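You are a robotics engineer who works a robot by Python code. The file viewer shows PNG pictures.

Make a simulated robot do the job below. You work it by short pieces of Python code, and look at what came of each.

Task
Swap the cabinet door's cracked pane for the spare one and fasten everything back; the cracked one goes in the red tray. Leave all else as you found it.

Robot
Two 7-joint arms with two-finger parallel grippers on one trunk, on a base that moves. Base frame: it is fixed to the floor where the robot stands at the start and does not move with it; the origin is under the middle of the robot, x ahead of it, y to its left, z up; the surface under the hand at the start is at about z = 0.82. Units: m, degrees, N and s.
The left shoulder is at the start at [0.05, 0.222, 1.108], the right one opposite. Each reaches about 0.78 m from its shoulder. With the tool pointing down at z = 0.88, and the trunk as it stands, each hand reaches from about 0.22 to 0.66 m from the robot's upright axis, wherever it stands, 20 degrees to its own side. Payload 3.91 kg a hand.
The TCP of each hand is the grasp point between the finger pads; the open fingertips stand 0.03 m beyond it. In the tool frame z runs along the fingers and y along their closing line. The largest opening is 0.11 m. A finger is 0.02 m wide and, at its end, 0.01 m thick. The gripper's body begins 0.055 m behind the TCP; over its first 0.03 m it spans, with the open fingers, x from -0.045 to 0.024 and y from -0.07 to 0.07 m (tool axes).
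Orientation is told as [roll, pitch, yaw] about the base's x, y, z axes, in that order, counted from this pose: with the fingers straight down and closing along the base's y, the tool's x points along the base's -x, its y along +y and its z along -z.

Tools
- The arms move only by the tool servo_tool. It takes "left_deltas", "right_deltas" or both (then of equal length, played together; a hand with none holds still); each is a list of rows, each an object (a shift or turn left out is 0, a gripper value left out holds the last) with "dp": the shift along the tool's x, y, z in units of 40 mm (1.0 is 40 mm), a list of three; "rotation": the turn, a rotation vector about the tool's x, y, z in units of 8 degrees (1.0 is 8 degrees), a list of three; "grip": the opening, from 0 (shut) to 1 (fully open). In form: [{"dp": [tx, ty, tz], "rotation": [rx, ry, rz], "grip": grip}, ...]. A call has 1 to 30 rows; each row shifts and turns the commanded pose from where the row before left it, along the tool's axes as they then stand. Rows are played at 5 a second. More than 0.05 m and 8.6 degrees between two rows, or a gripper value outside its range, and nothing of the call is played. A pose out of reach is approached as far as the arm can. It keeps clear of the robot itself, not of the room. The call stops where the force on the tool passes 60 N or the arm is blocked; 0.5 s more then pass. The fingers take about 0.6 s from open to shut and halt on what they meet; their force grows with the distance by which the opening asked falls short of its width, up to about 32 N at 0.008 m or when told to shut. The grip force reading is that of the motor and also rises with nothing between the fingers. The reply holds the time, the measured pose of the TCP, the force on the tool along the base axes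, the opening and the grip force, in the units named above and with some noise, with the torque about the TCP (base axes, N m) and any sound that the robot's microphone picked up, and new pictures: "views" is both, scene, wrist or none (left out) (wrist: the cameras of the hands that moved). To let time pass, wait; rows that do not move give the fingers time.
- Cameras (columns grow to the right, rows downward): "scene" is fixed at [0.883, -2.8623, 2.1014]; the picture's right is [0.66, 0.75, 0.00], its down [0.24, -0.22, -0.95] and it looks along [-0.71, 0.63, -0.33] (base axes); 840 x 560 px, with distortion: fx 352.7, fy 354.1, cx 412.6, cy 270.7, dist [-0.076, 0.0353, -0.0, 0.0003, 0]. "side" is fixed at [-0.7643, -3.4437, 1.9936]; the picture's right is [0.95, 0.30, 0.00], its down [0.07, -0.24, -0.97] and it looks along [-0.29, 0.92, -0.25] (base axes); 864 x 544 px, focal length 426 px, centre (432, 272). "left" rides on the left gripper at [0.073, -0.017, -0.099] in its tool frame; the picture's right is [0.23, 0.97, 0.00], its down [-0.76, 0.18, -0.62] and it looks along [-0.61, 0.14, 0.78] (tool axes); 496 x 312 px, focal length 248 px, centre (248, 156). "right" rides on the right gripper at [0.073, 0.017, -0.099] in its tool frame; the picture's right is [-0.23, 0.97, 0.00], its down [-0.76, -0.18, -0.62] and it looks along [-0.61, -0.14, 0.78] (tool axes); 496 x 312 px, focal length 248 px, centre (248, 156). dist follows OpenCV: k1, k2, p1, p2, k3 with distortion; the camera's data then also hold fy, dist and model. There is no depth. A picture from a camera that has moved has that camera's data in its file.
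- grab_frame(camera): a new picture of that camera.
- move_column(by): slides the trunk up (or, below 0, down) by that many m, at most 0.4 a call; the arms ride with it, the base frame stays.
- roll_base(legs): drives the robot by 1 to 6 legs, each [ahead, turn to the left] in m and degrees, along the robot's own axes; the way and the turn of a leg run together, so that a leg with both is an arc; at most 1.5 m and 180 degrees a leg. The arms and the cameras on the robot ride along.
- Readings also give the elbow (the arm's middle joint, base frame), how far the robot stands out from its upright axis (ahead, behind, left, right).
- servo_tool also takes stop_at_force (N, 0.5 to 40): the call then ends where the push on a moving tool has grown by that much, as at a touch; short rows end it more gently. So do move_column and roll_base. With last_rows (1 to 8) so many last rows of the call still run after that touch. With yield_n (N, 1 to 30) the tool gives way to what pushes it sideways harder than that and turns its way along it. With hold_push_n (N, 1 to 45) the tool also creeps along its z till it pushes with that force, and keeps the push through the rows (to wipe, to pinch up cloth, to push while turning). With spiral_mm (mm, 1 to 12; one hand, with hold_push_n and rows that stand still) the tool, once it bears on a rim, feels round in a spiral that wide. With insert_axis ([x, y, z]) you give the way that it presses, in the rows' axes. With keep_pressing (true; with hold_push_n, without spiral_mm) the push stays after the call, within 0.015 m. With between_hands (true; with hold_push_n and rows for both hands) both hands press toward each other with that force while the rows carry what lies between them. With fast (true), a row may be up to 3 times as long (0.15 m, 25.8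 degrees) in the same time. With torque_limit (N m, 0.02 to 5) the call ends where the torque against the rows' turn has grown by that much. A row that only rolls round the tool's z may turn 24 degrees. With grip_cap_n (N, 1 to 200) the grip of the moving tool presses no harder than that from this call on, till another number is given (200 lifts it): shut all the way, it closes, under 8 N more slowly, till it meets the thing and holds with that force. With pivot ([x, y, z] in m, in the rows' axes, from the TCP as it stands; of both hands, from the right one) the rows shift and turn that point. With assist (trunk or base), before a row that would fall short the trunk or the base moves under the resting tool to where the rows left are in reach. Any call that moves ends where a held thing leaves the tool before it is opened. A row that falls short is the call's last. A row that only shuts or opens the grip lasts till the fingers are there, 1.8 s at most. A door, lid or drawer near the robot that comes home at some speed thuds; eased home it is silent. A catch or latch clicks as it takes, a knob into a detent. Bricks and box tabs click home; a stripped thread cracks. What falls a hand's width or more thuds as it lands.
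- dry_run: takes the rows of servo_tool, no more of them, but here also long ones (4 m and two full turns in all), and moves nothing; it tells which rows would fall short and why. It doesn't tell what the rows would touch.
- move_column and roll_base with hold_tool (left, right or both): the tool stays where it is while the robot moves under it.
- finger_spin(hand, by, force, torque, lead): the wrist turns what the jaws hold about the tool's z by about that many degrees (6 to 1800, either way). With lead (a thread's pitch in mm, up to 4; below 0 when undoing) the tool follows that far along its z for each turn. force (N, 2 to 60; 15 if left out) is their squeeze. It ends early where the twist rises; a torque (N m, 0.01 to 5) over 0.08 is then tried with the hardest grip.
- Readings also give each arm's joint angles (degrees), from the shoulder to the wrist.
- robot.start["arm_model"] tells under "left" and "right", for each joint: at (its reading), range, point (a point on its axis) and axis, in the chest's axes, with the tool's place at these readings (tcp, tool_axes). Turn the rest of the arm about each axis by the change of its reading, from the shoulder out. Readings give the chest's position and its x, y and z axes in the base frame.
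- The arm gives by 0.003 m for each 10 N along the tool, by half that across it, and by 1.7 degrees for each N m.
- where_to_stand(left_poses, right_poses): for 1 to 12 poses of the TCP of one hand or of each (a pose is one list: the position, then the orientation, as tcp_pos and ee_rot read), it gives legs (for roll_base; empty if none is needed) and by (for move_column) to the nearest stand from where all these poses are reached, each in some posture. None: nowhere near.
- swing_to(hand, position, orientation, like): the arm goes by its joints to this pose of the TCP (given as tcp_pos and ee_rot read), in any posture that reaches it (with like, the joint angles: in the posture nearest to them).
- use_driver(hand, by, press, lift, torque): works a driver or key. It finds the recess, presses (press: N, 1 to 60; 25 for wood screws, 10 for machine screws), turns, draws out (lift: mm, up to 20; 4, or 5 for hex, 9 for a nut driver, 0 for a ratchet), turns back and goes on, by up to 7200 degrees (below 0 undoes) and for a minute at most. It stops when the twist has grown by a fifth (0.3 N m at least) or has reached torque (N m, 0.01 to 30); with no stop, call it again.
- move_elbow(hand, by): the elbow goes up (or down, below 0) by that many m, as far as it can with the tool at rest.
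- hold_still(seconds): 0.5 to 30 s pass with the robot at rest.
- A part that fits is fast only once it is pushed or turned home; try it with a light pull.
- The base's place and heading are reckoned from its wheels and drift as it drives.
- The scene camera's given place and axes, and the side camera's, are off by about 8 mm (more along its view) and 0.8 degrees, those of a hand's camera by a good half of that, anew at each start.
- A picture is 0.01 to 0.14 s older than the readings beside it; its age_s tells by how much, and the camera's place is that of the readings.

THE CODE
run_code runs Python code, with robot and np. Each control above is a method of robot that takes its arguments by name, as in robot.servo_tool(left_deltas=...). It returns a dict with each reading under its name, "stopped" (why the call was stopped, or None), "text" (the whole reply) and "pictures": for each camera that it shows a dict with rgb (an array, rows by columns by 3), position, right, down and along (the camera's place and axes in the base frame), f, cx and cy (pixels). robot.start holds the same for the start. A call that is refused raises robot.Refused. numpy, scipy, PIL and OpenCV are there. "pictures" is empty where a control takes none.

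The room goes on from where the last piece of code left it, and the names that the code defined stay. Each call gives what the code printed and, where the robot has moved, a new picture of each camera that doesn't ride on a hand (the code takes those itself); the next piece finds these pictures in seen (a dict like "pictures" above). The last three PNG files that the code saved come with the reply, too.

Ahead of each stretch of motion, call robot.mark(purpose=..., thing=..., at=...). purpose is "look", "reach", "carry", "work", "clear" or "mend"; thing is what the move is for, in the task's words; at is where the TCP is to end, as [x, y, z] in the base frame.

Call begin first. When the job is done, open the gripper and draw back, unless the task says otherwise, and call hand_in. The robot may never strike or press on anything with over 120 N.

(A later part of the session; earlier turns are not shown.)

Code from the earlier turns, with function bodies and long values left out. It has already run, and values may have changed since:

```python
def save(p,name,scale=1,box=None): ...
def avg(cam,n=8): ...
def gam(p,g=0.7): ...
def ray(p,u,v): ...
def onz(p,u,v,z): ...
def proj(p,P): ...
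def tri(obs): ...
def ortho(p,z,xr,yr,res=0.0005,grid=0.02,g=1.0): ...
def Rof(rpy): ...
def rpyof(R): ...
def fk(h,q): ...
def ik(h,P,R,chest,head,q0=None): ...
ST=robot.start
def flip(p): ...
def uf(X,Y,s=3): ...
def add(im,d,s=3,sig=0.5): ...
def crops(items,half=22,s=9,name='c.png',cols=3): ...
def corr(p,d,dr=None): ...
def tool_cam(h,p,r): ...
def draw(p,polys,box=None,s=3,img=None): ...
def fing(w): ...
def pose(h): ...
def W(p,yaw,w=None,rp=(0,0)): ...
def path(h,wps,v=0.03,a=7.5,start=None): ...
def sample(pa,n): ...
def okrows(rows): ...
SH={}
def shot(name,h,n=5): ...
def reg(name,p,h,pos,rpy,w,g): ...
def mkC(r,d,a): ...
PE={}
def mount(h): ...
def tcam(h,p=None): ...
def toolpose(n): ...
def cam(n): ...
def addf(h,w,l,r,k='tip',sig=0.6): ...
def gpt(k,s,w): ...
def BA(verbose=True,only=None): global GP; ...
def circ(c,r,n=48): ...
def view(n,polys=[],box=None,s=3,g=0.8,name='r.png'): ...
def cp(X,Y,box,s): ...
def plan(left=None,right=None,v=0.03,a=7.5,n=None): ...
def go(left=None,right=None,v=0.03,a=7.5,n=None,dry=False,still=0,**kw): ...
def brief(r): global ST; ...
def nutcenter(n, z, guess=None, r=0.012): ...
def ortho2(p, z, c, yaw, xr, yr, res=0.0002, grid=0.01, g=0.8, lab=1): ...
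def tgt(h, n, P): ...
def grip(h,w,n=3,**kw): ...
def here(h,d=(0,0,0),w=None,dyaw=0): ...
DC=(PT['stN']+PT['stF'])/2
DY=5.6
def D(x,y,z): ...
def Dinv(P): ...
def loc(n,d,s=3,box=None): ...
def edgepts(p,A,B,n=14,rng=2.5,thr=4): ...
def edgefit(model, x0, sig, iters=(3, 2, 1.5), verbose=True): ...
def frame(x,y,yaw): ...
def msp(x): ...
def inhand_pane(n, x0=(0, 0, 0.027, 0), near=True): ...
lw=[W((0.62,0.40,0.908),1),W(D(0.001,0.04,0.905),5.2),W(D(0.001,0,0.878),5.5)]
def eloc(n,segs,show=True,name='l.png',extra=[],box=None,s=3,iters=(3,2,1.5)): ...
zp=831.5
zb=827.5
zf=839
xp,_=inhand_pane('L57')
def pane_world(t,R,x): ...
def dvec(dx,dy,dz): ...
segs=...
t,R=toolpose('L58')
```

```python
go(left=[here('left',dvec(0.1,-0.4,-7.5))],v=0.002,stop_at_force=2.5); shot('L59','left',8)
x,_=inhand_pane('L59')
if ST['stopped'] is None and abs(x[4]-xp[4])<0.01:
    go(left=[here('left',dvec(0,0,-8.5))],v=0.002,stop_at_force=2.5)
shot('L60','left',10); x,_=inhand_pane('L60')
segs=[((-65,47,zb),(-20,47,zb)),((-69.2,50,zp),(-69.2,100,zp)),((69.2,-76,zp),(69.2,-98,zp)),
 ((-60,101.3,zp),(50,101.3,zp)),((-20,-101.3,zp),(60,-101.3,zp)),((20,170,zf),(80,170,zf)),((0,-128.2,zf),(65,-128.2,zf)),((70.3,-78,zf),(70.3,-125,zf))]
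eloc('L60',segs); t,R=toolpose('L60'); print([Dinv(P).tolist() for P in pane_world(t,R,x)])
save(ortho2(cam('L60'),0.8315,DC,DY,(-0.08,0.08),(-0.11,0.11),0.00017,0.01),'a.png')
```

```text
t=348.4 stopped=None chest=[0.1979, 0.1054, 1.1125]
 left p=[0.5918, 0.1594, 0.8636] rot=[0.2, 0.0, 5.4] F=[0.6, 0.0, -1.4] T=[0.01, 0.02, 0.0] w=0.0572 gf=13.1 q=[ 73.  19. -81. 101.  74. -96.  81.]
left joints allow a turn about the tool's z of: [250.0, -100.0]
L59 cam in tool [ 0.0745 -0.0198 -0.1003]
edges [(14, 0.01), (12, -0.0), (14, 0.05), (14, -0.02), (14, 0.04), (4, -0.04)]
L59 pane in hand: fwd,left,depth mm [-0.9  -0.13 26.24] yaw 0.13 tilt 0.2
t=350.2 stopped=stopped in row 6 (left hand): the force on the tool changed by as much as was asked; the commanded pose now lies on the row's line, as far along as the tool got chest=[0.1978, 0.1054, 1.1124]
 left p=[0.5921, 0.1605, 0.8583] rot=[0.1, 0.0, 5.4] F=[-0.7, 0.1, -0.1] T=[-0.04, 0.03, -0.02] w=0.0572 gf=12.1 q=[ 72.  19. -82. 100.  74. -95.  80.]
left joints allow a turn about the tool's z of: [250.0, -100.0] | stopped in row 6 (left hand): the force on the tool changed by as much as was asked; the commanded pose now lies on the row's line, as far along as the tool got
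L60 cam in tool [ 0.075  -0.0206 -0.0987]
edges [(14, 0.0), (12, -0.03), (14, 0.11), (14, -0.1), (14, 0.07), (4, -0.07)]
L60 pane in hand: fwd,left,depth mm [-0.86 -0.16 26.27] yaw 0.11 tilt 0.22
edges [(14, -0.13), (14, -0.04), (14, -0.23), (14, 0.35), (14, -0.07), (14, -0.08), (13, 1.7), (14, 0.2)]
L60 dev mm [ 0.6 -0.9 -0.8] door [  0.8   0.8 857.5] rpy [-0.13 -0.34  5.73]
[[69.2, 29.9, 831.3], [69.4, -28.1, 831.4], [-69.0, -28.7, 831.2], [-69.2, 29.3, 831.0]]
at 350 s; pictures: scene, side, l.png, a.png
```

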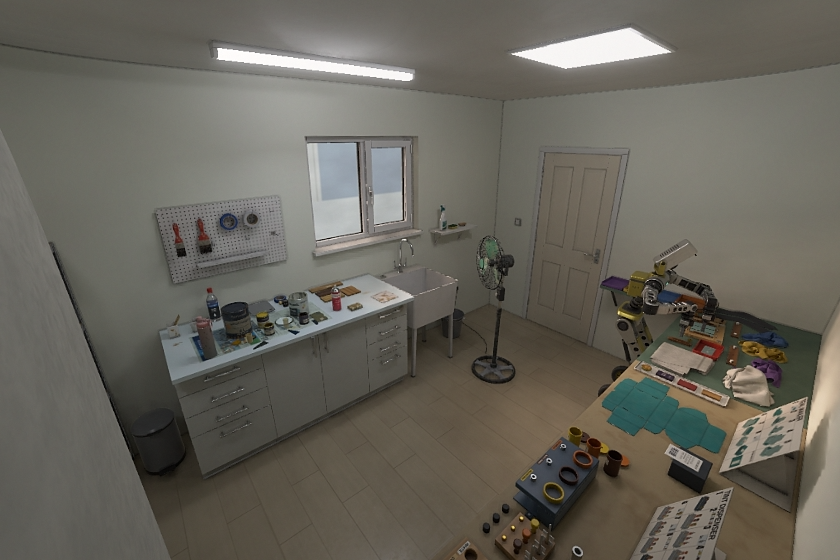

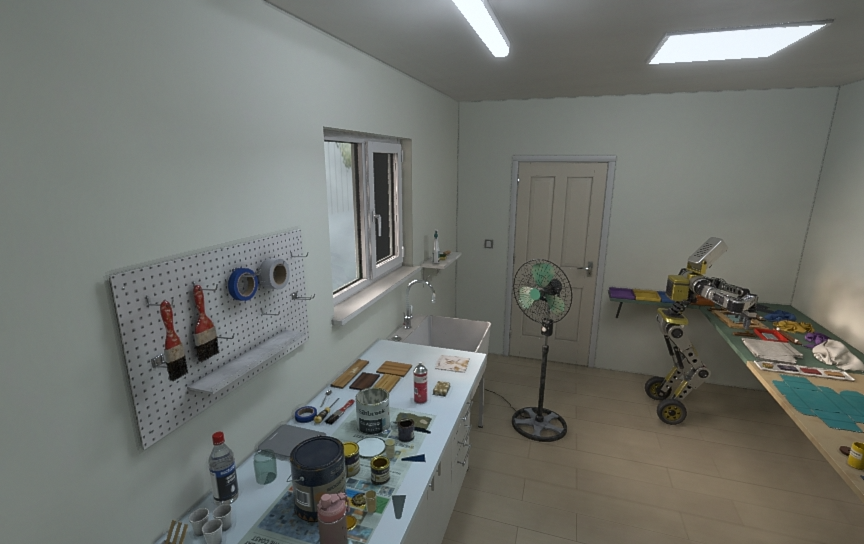

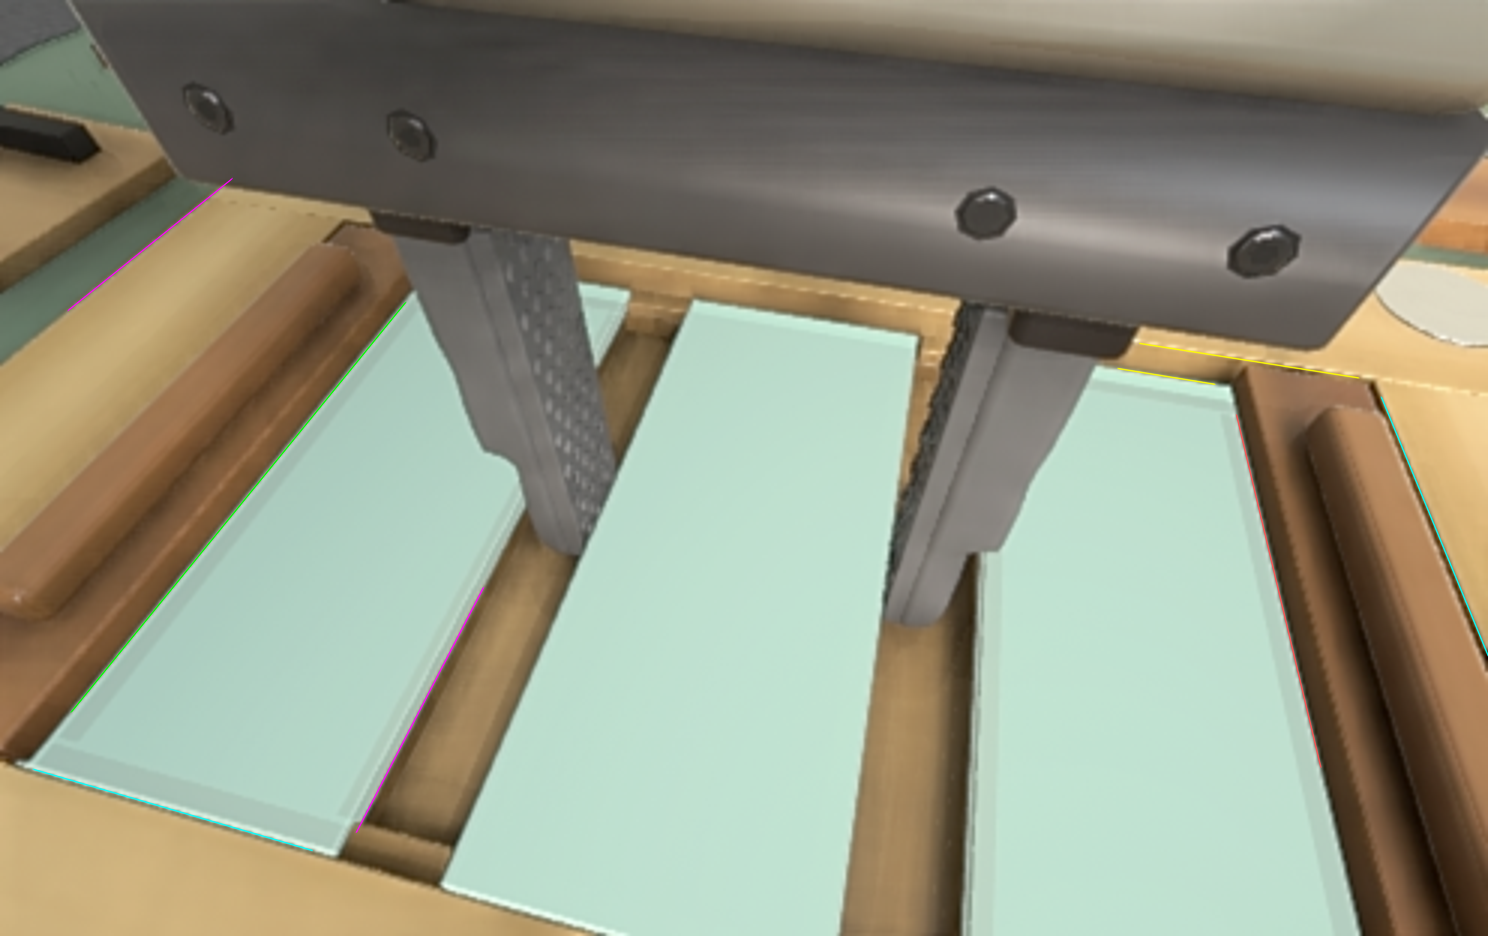

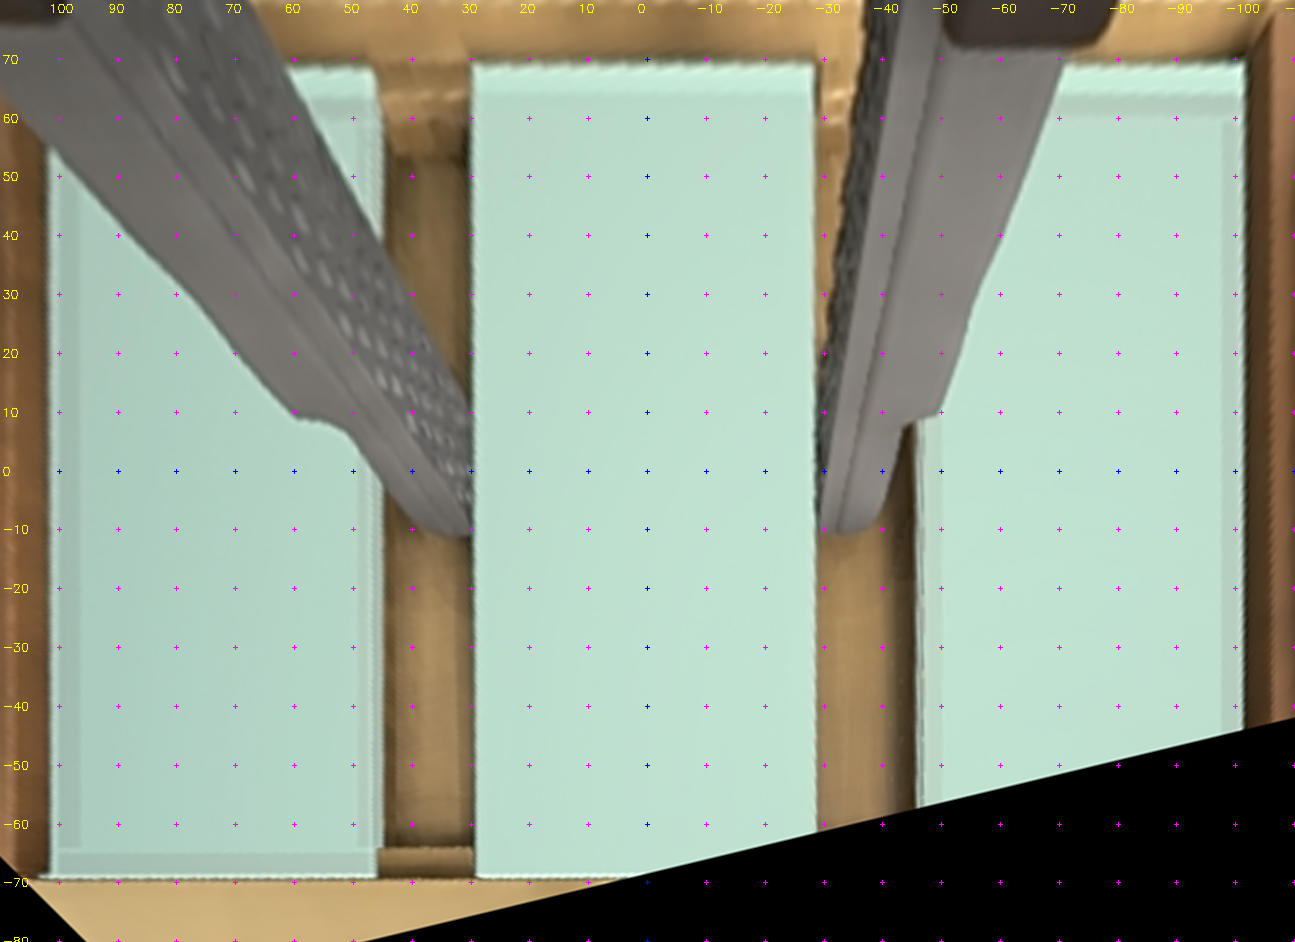

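```python
go(left=[here('left',dvec(0,-0.55,0),dyaw=-0.1)],n=2); shot('L61','left',10)
eloc('L61',segs[:6]+segs[7:],show=False); t,R=toolpose('L61'); x,_=inhand_pane('L61'); print([Dinv(P).tolist() for P in pane_world(t,R,x)])
robot.mark(purpose='clear',thing='spare pane',at=D(0,0,0.9).tolist())
grip('left',0.064,n=1); shot('L62','left',10)
eloc('L62',segs[:6]+segs[7:],show=False); t,R=toolpose('L62'); x,_=inhand_pane('L62'); print([Dinv(P).tolist() for P in pane_world(t,R,x)])
save(ortho2(cam('L62'),0.8315,DC,DY,(-0.08,0.08),(-0.11,0.11),0.00017,0.01),'a.png')
view('R53',box=(365,110,465,180),s=12,g=0.5);
```

```text
t=350.7 stopped=None chest=[0.1978, 0.1054, 1.1125]
left joints allow a turn about the tool's z of: [250.0, -100.0]
L61 cam in tool [ 0.075  -0.0206 -0.0986]
edges [(14, -0.13), (14, -0.03), (14, -0.22), (14, 0.3), (14, -0.04), (14, -0.08), (14, 0.14)]
L61 dev mm [ 0.5 -0.9 -0.9] door [  0.8   0.8 857.5] rpy [-0.12 -0.41  5.7 ]
edges [(14, 0.0), (12, -0.03), (14, 0.11), (14, -0.09), (14, 0.07), (4, -0.07)]
L61 pane in hand: fwd,left,depth mm [-0.86 -0.16 26.27] yaw 0.11 tilt 0.22
[[69.2, 29.9, 831.4], [69.4, -28.1, 831.5], [-69.0, -28.7, 831.1], [-69.2, 29.3, 830.9]]
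t=351.5 stopped=None chest=[0.1978, 0.1054, 1.1125]
 left p=[0.5921, 0.1605, 0.8583] rot=[0.1, 0.0, 5.4] F=[-0.1, 0.2, -0.1] T=[0.05, 0.0, -0.03] w=0.0645 gf=0.1 q=[ 72.  19. -82. 100.  74. -95.  80.]
left joints allow a turn about the tool's z of: [250.0, -100.0]
L62 cam in tool [ 0.075  -0.0206 -0.0987]
edges [(14, -0.13), (14, -0.05), (13, -0.23), (14, 0.31), (14, -0.04), (14, -0.09), (14, 0.17)]
L62 dev mm [ 0.5 -0.9 -0.9] door [  0.8   0.8 857.4] rpy [-0.11 -0.39  5.7 ]
edges [(14, 0.0), (12, 0.03), (14, 0.09), (14, -0.1), (14, 0.06), (4, -0.07)]
L62 pane in hand: fwd,left,depth mm [-0.84 -0.18 26.7 ] yaw 0.08 tilt 0.14
[[69.2, 29.8, 831.0], [69.4, -28.2, 831.1], [-69.0, -28.6, 830.5], [-69.2, 29.4, 830.4]]
at 352 s; pictures: scene, side, a.png, r.png
```

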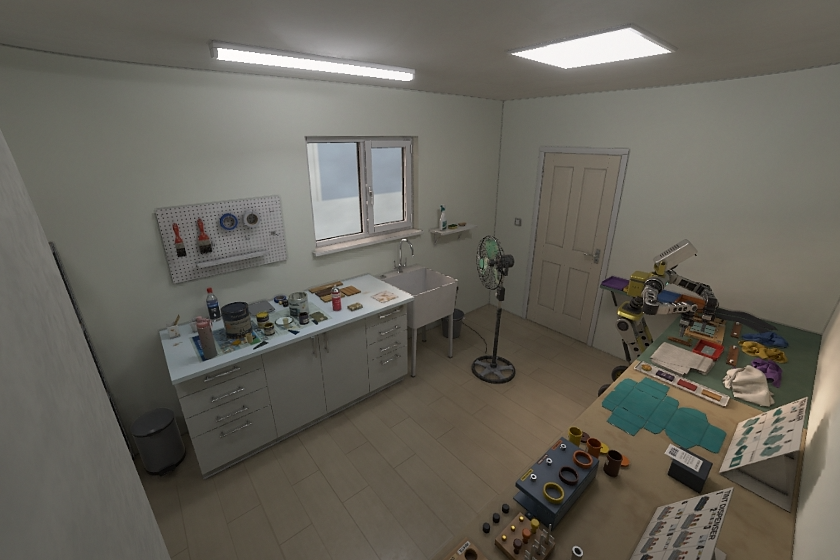

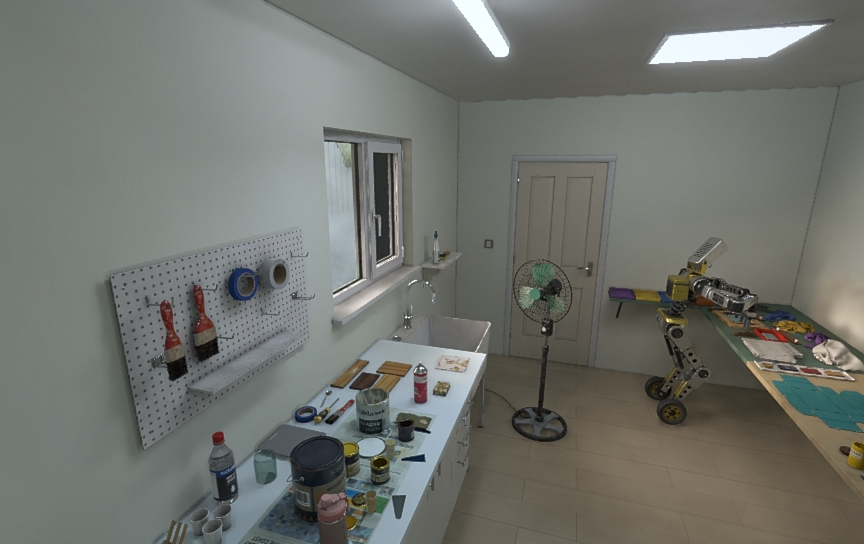

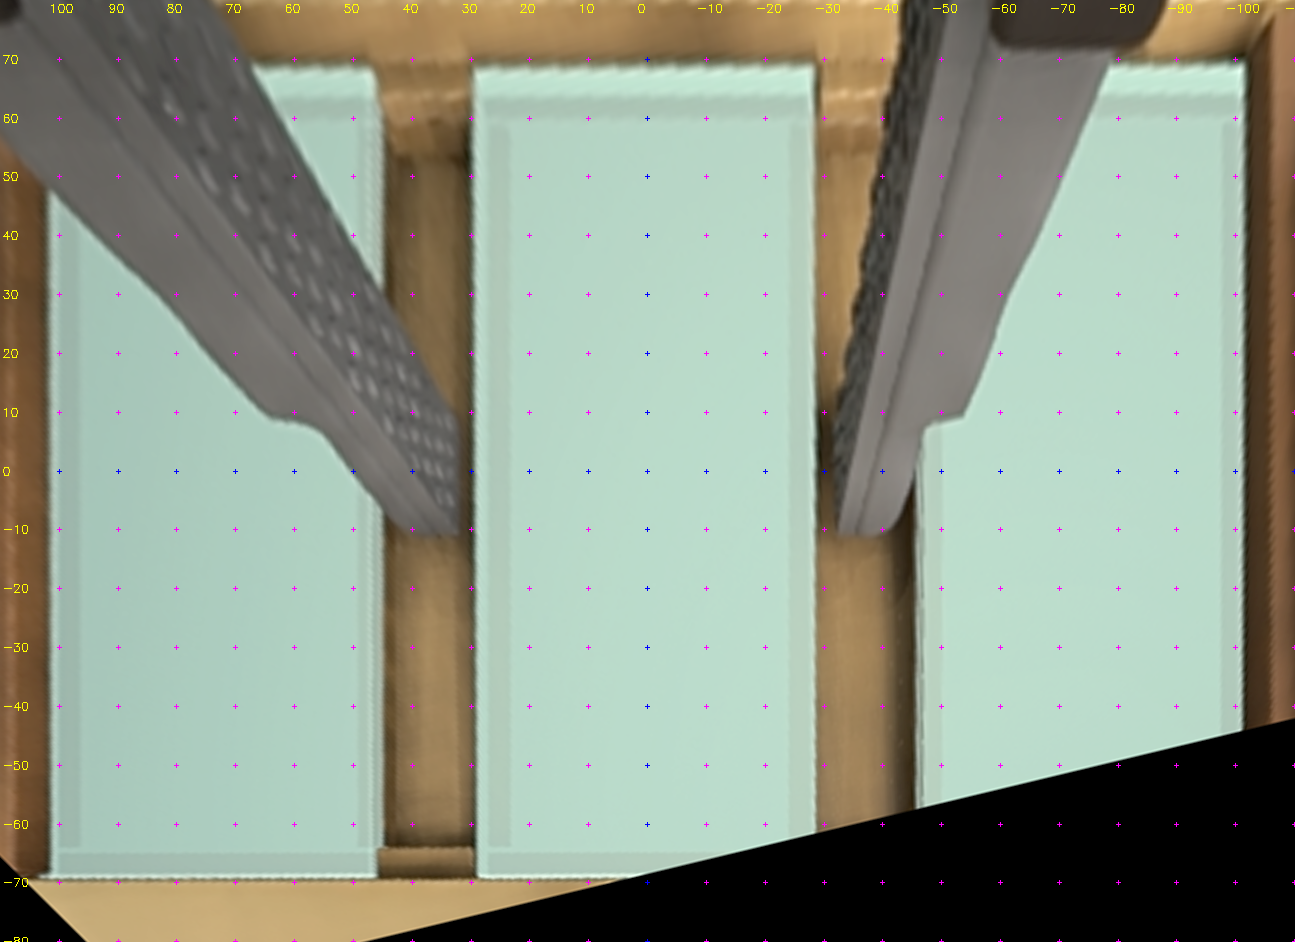

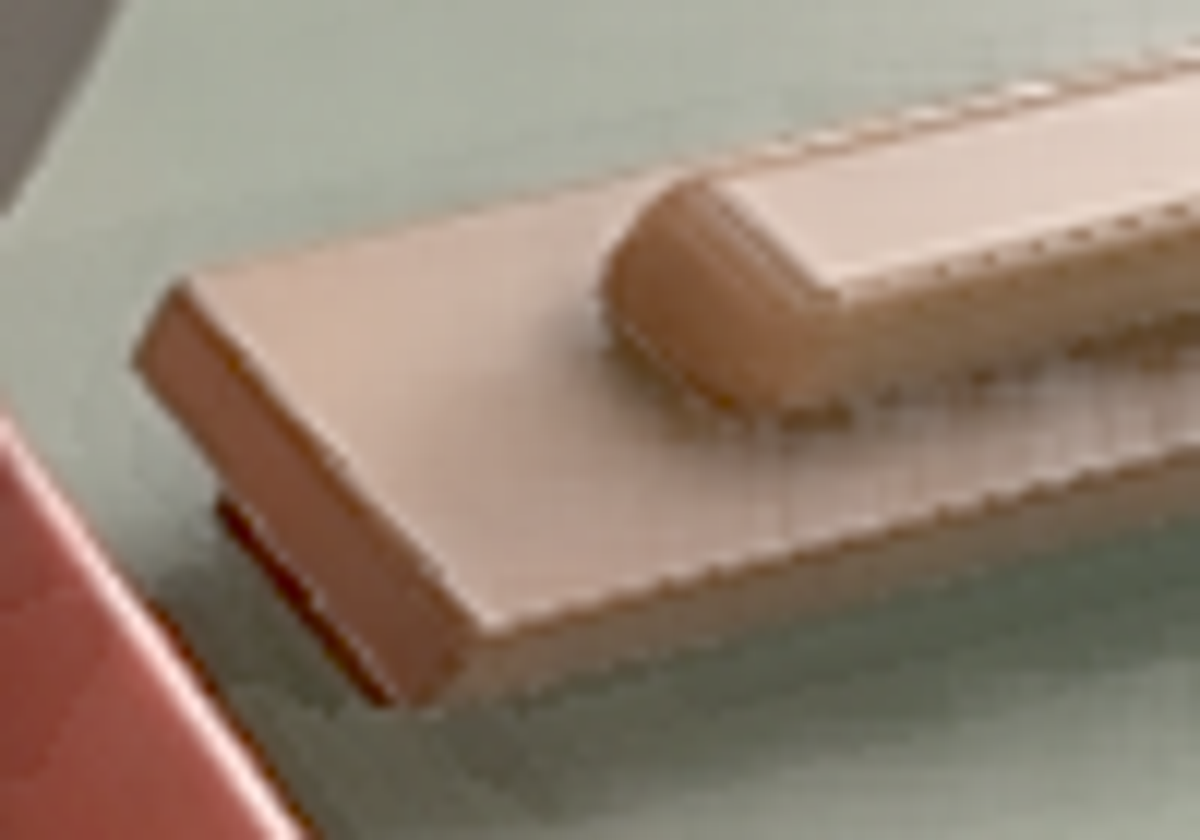

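```python
b=(365,110,465,180); c=cam('R53')
for z in (0.8365,0.837):
    print(z,[np.round(onz(c,*cp(X,Y,b,12),z),4) for X,Y in((187,280),(485,632))])
for z in (0.830,):
    print(z,[np.round(onz(c,*cp(X,Y,b,12),z),4) for X,Y in((133,360),(425,712))])
print([np.round(onz(c,*cp(X,Y,b,12),0.82),4) for X,Y in((216,512),(388,708))])
save(np.vstack([ortho2(cam('L62'),0.831,DC,DY,(xa,xa+.03),(-0.06,0.06),0.0001,0.002,lab=5) for xa in(0.045,-0.04,-0.075)]),'a.png')
view('R54',name='r.png');
```

```text
0.8365 [array([ 0.593 , -0.1737,  0.8365]), array([ 0.5924, -0.1492,  0.8365])]
0.837 [array([ 0.5935, -0.1733,  0.837 ]), array([ 0.5929, -0.1489,  0.837 ])]
0.83 [array([ 0.5932, -0.1738,  0.83  ]), array([ 0.5923, -0.149 ,  0.83  ])]
[array([ 0.5863, -0.1693,  0.82  ]), array([ 0.5851, -0.1548,  0.82  ])]
at 352 s; pictures: a.png, r.png
```

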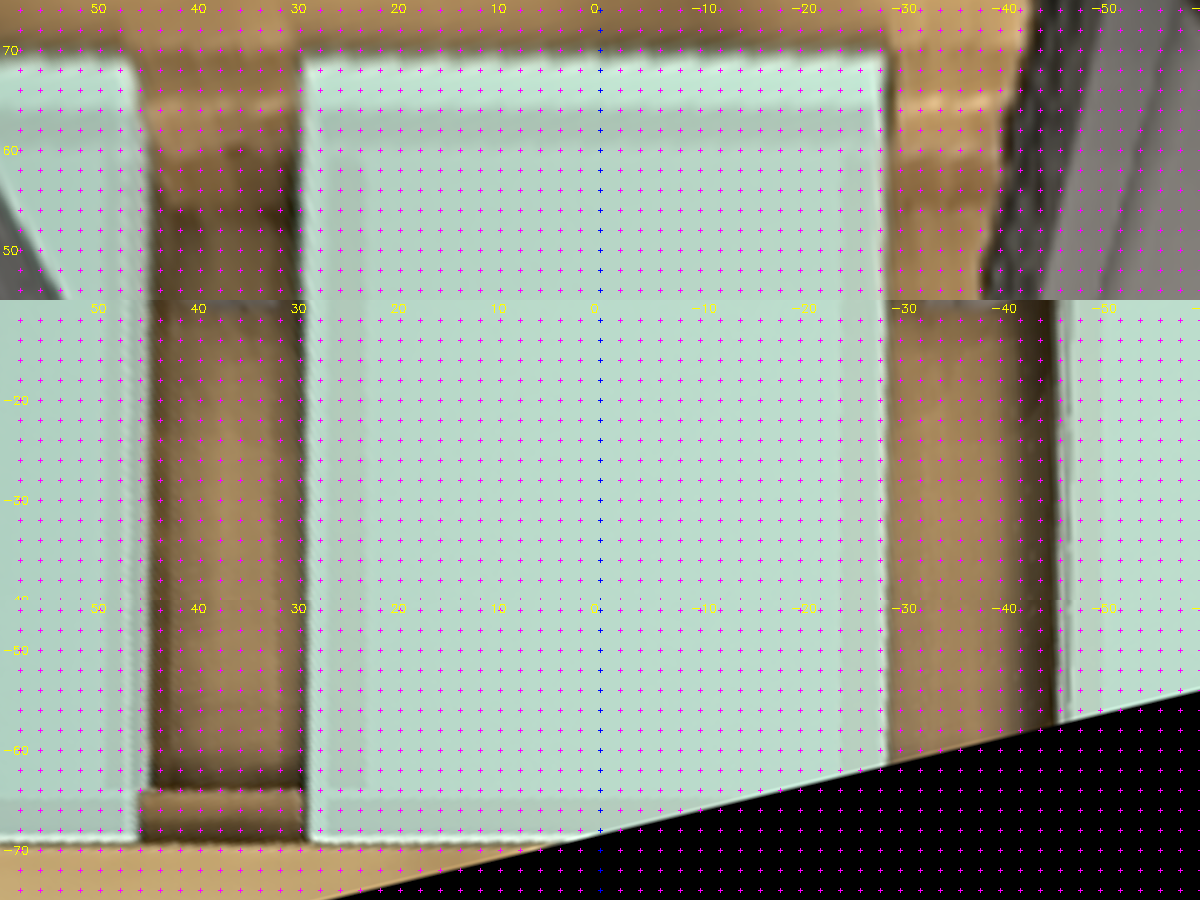

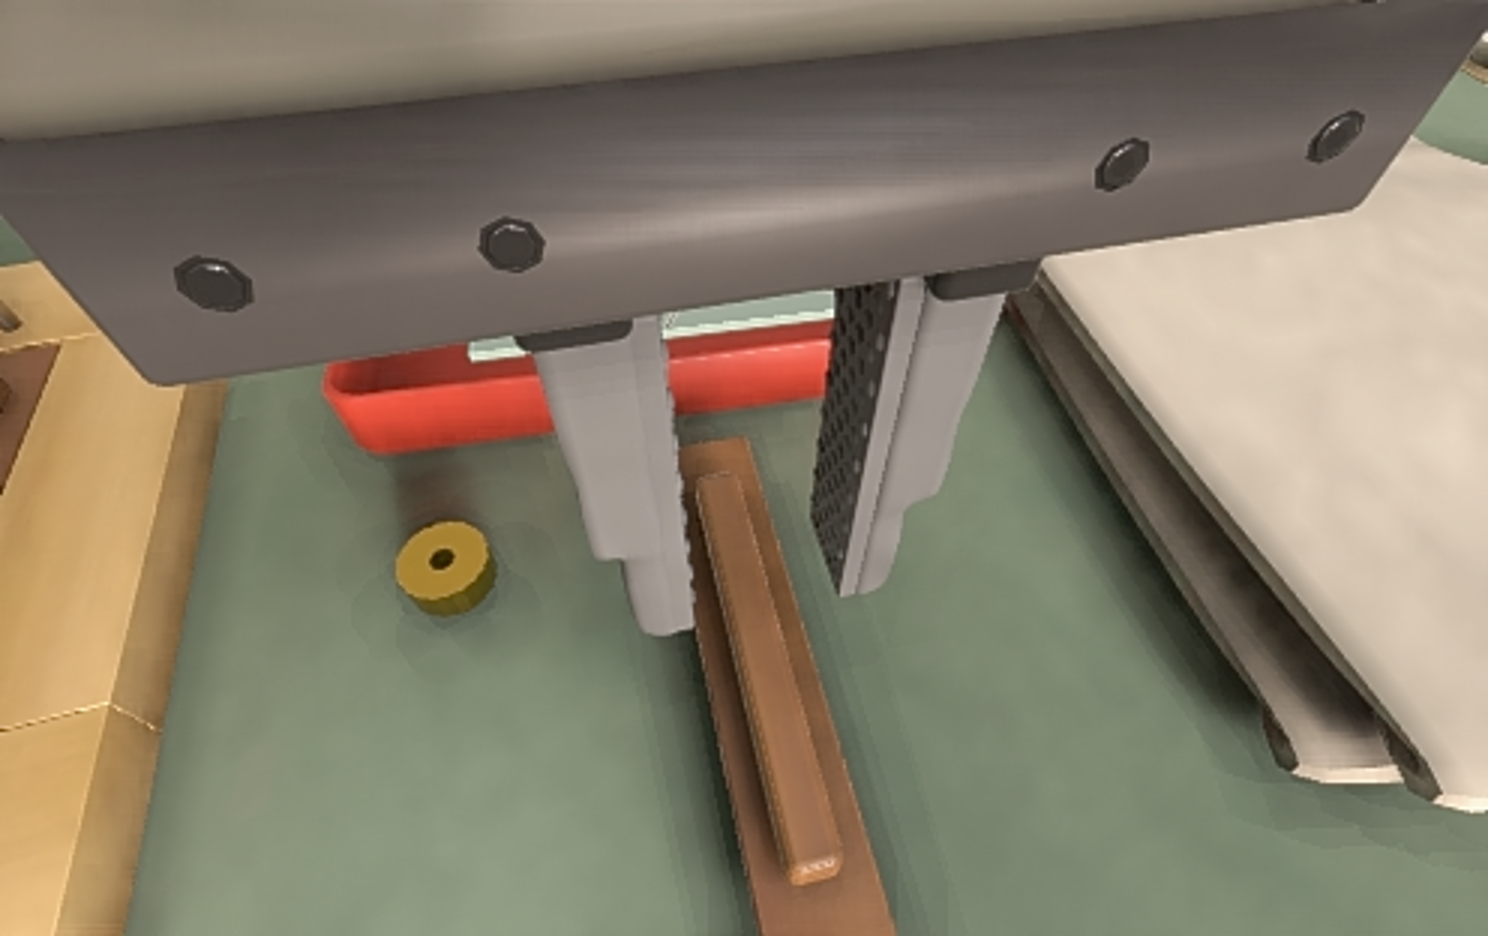

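```python
def inhand_bead(n,x0=(0,0,0.032,0),sig=(.003,.003,.0007,1)):
    h=SH[n]['hand']; c=tcam(h,SH[n]); w=SH[n]['w']
    def m(x):
        F0=frame(x[0],x[1],x[3]); F=lambda u,v,dz=0: F0(u,v,x[2]+dz)*[-1,1,1]
        a,b=0.069,0.0125; s=1 if h=='right' else -1   # s: side that the camera is on
        o=[(c,F(-a,-s*b),F(-.016,-s*b)),(c,F(-a,s*b,0.003),F(-.016,s*b,0.003)),(c,F(-.05,-.004,-.002),F(-.05,.004,-.002))]
        if h=='left': o.append((c,F(-a,-b,.005),F(-a,b,.005)))
        if w>0.018: o+=[(c,F(a,-s*b),F(a,s*.002)),(c,F(.02,-s*b),F(a,-s*b))]
        return o
    x=edgefit(m,list(x0),np.array(sig),iters=(4,2,1.5)); print(n,'bead in hand: fwd,left,depth mm',np.round(x[:3]*1e3,2),'yaw',round(x[3],2))
    return x,draw(c,[[A,B] for _,A,B in m(x)],(170,100,330,312),4)
x1,i1=inhand_bead('R32'); x2,i2=inhand_bead('R35'); x3,i3=inhand_bead('R54',(0,0,0.0695,0),(.003,.003,.001,1)); save(np.hstack([i1,i3]),'a.png')
robot.mark(purpose='reach',thing='glazing bead right of the new pane',at=[0.5227,-0.1641,0.868])
p=np.array(ST['left_tcp_pos']); t,R=pose('right')
T=t+R@np.array([-(x3[0]-x1[0]),x3[1],x3[2]-0.032])
print(T)
go(left=[W(p+[0,0,0.04],5.4,0.064),W((0.55,0.27,0.922),4,0.04),W((0.5042,0.358,0.90),3,0.026)],right=[W(T,ST['right_ee_rot'][2]+x3[3],0.022)],still=1)
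shot('L63','left',8); shot('R63','right',8)
x4,i4=inhand_bead('R63'); x5,i5=inhand_bead('L38'); x6,i6=inhand_bead('L63',(0,0,0.064,0),(.003,.003,.001,1)); save(np.hstack([i5,i6]),'l.png'); save(i4,'r.png')
```

```text
edges [(13, -0.02), (11, 0.03), (14, -0.0)]
R32 bead in hand: fwd,left,depth mm [-0.33  0.78 27.95] yaw -0.13
edges [(13, -0.18), (6, 0.18), (14, -0.01), (12, 0.05), (14, 0.03)]
R35 bead in hand: fwd,left,depth mm [ 0.47 -0.11 32.02] yaw 0.24
edges [(12, -0.21), (6, 0.97), (14, -0.01), (14, 0.05), (14, 0.36)]
R54 bead in hand: fwd,left,depth mm [ 0.74 -1.33 71.78] yaw 0.08
[ 0.52493096 -0.16442617  0.86691101]
t=354.1 stopped=None chest=[0.1989, 0.1063, 1.1132]
 left p=[0.5049, 0.3569, 0.9013] rot=[0.1, -0.2, 3.2] F=[0.6, 0.4, 0.1] T=[-0.04, -0.01, -0.03] w=0.0268 gf=0.0 q=[ 69.  64. -72. 132.  82. -96.  65.]
 right p=[0.5236, -0.1647, 0.8669] rot=[0.2, 0.3, 1.8] F=[0.1, -0.3, 0.5] T=[-0.03, 0.01, 0.01] w=0.0223 gf=0.2 q=[  70.   81.  -82.  133. -100.   84. -124.]
left joints allow a turn about the tool's z of: [230.0, -100.0] | right joints allow a turn about the tool's z of: [290.0, -40.0]
L63 cam in tool [ 0.0745 -0.0172 -0.0995]
R63 cam in tool [ 0.0718  0.0164 -0.0979]
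edges [(13, -0.1), (5, 0.05), (14, 0.03), (10, -0.06), (14, 0.06)]
R63 bead in hand: fwd,left,depth mm [ 0.16  0.19 31.68] yaw 0.23
edges [(14, 0.02), (13, -0.01), (14, 0.04), (0, None)]
L38 bead in hand: fwd,left,depth mm [-0.42 -0.61 28.54] yaw -0.16
edges [(14, 0.07), (1, -1.59), (14, 0.03), (0, None), (14, 0.0), (14, -0.0)]
L63 bead in hand: fwd,left,depth mm [ 0.08  0.32 66.42] yaw -0.33
at 354 s; pictures: scene, side, a.png, l.png, r.png
```

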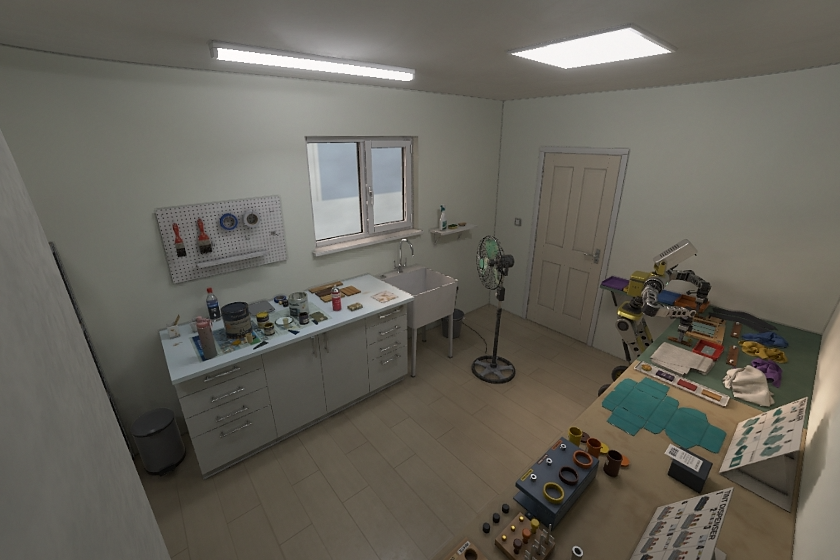

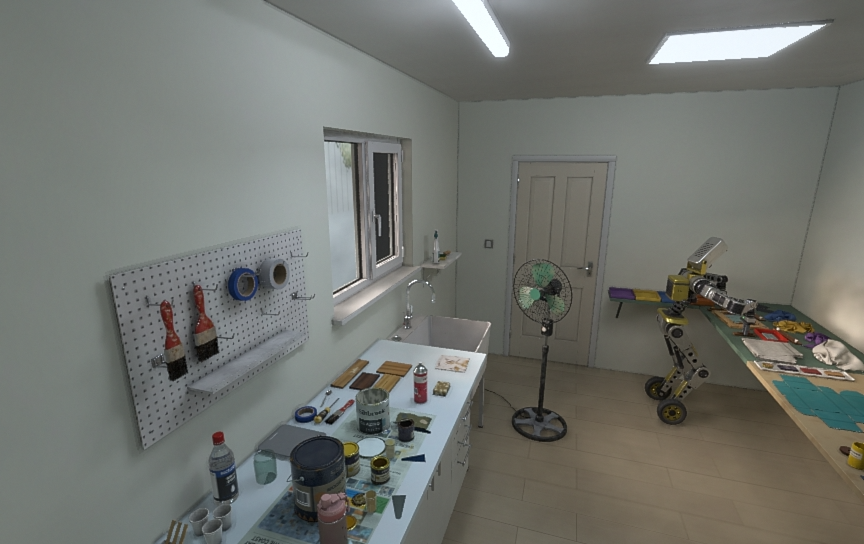

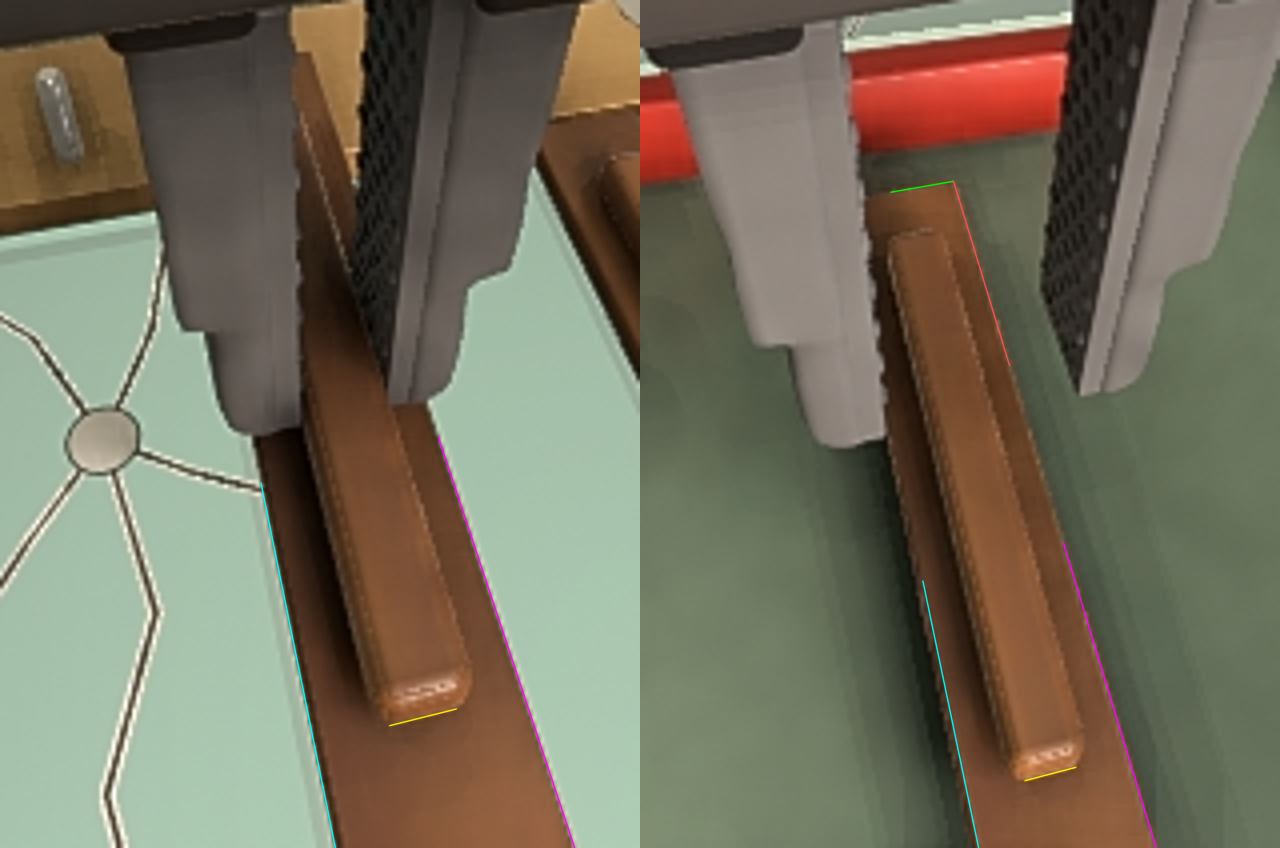

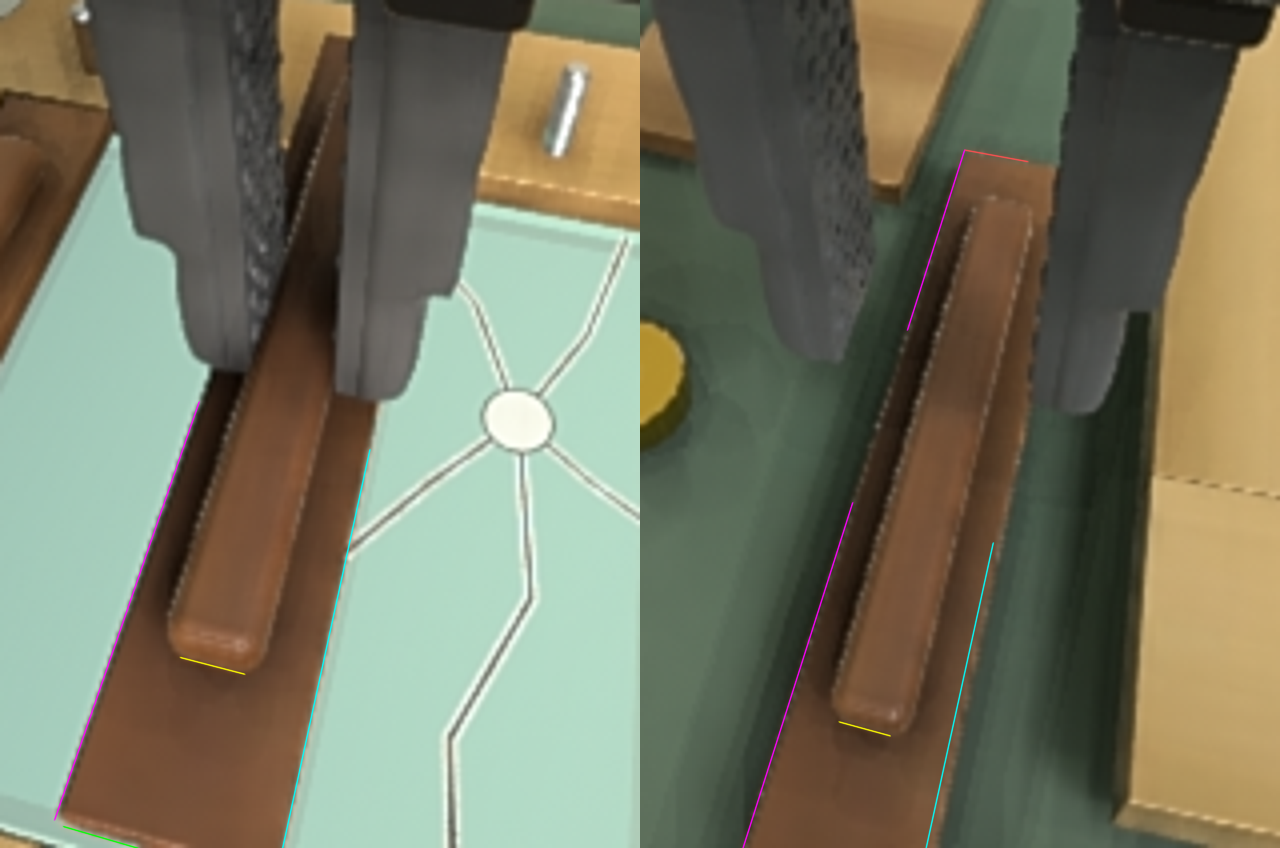

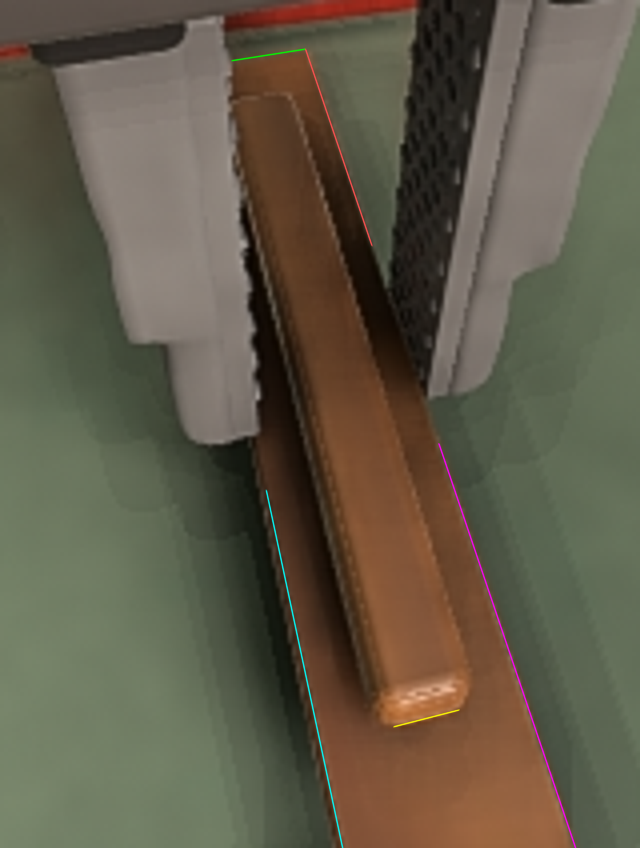

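```python
grip('right',0.0,n=1); 
robot.mark(purpose='carry',thing='glazing bead right of the new pane',at=D(0,-0.0378,0.8705).tolist())
p=np.array(ST['right_tcp_pos'])
rw=[W(p+[0,0.004,0.03],2),W((0.55,-0.08,0.918),3.5),W(D(0,-0.055,0.915),5.5),W(D(-0.0002,-0.0378,0.891),5.6)]
go(right=rw,left=[here('left',(0,0.0003,-0.0338),w=0.022,dyaw=-0.2)],still=2)
shot('R64','right',10); shot('L64','left',8); view('R64'); x,i=inhand_bead('L64'); save(i,'l.png')
```

```text
t=354.8 stopped=None chest=[0.1989, 0.1063, 1.1132]
 right p=[0.5234, -0.1646, 0.867] rot=[-0.2, 0.1, 1.8] F=[0.5, 0.2, -0.2] T=[0.0, 0.07, 0.03] w=0.0108 gf=32.0 q=[  70.   80.  -82.  134. -101.   84. -124.]
right joints allow a turn about the tool's z of: [290.0, -40.0]
t=357.9 stopped=None chest=[0.2, 0.1056, 1.1159]
 left p=[0.5028, 0.3557, 0.8669] rot=[-0.2, 0.2, 3.1] F=[0.9, 0.0, 0.1] T=[0.03, -0.02, 0.02] w=0.0232 gf=0.1 q=[ 64.  63. -74. 131.  76. -91.  64.]
 right p=[0.5942, 0.1214, 0.8904] rot=[0.3, -0.2, 5.8] F=[-0.3, 0.4, 0.1] T=[-0.01, 0.01, -0.04] w=0.0108 gf=32.0 q=[  78.   19.  -83.  101. -100.   95. -100.]
left joints allow a turn about the tool's z of: [230.0, -110.0] | right joints allow a turn about the tool's z of: [280.0, -70.0]
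R64 cam in tool [ 0.0714  0.0146 -0.0991]
L64 cam in tool [ 0.073  -0.018  -0.0996]
edges [(14, 0.2), (5, -1.24), (14, -0.1), (5, 1.26), (14, -0.14), (14, -0.13)]
L64 bead in hand: fwd,left,depth mm [ 1.16  1.78 31.4 ] yaw -0.17
at 358 s; pictures: scene, side, r.png, l.png
```

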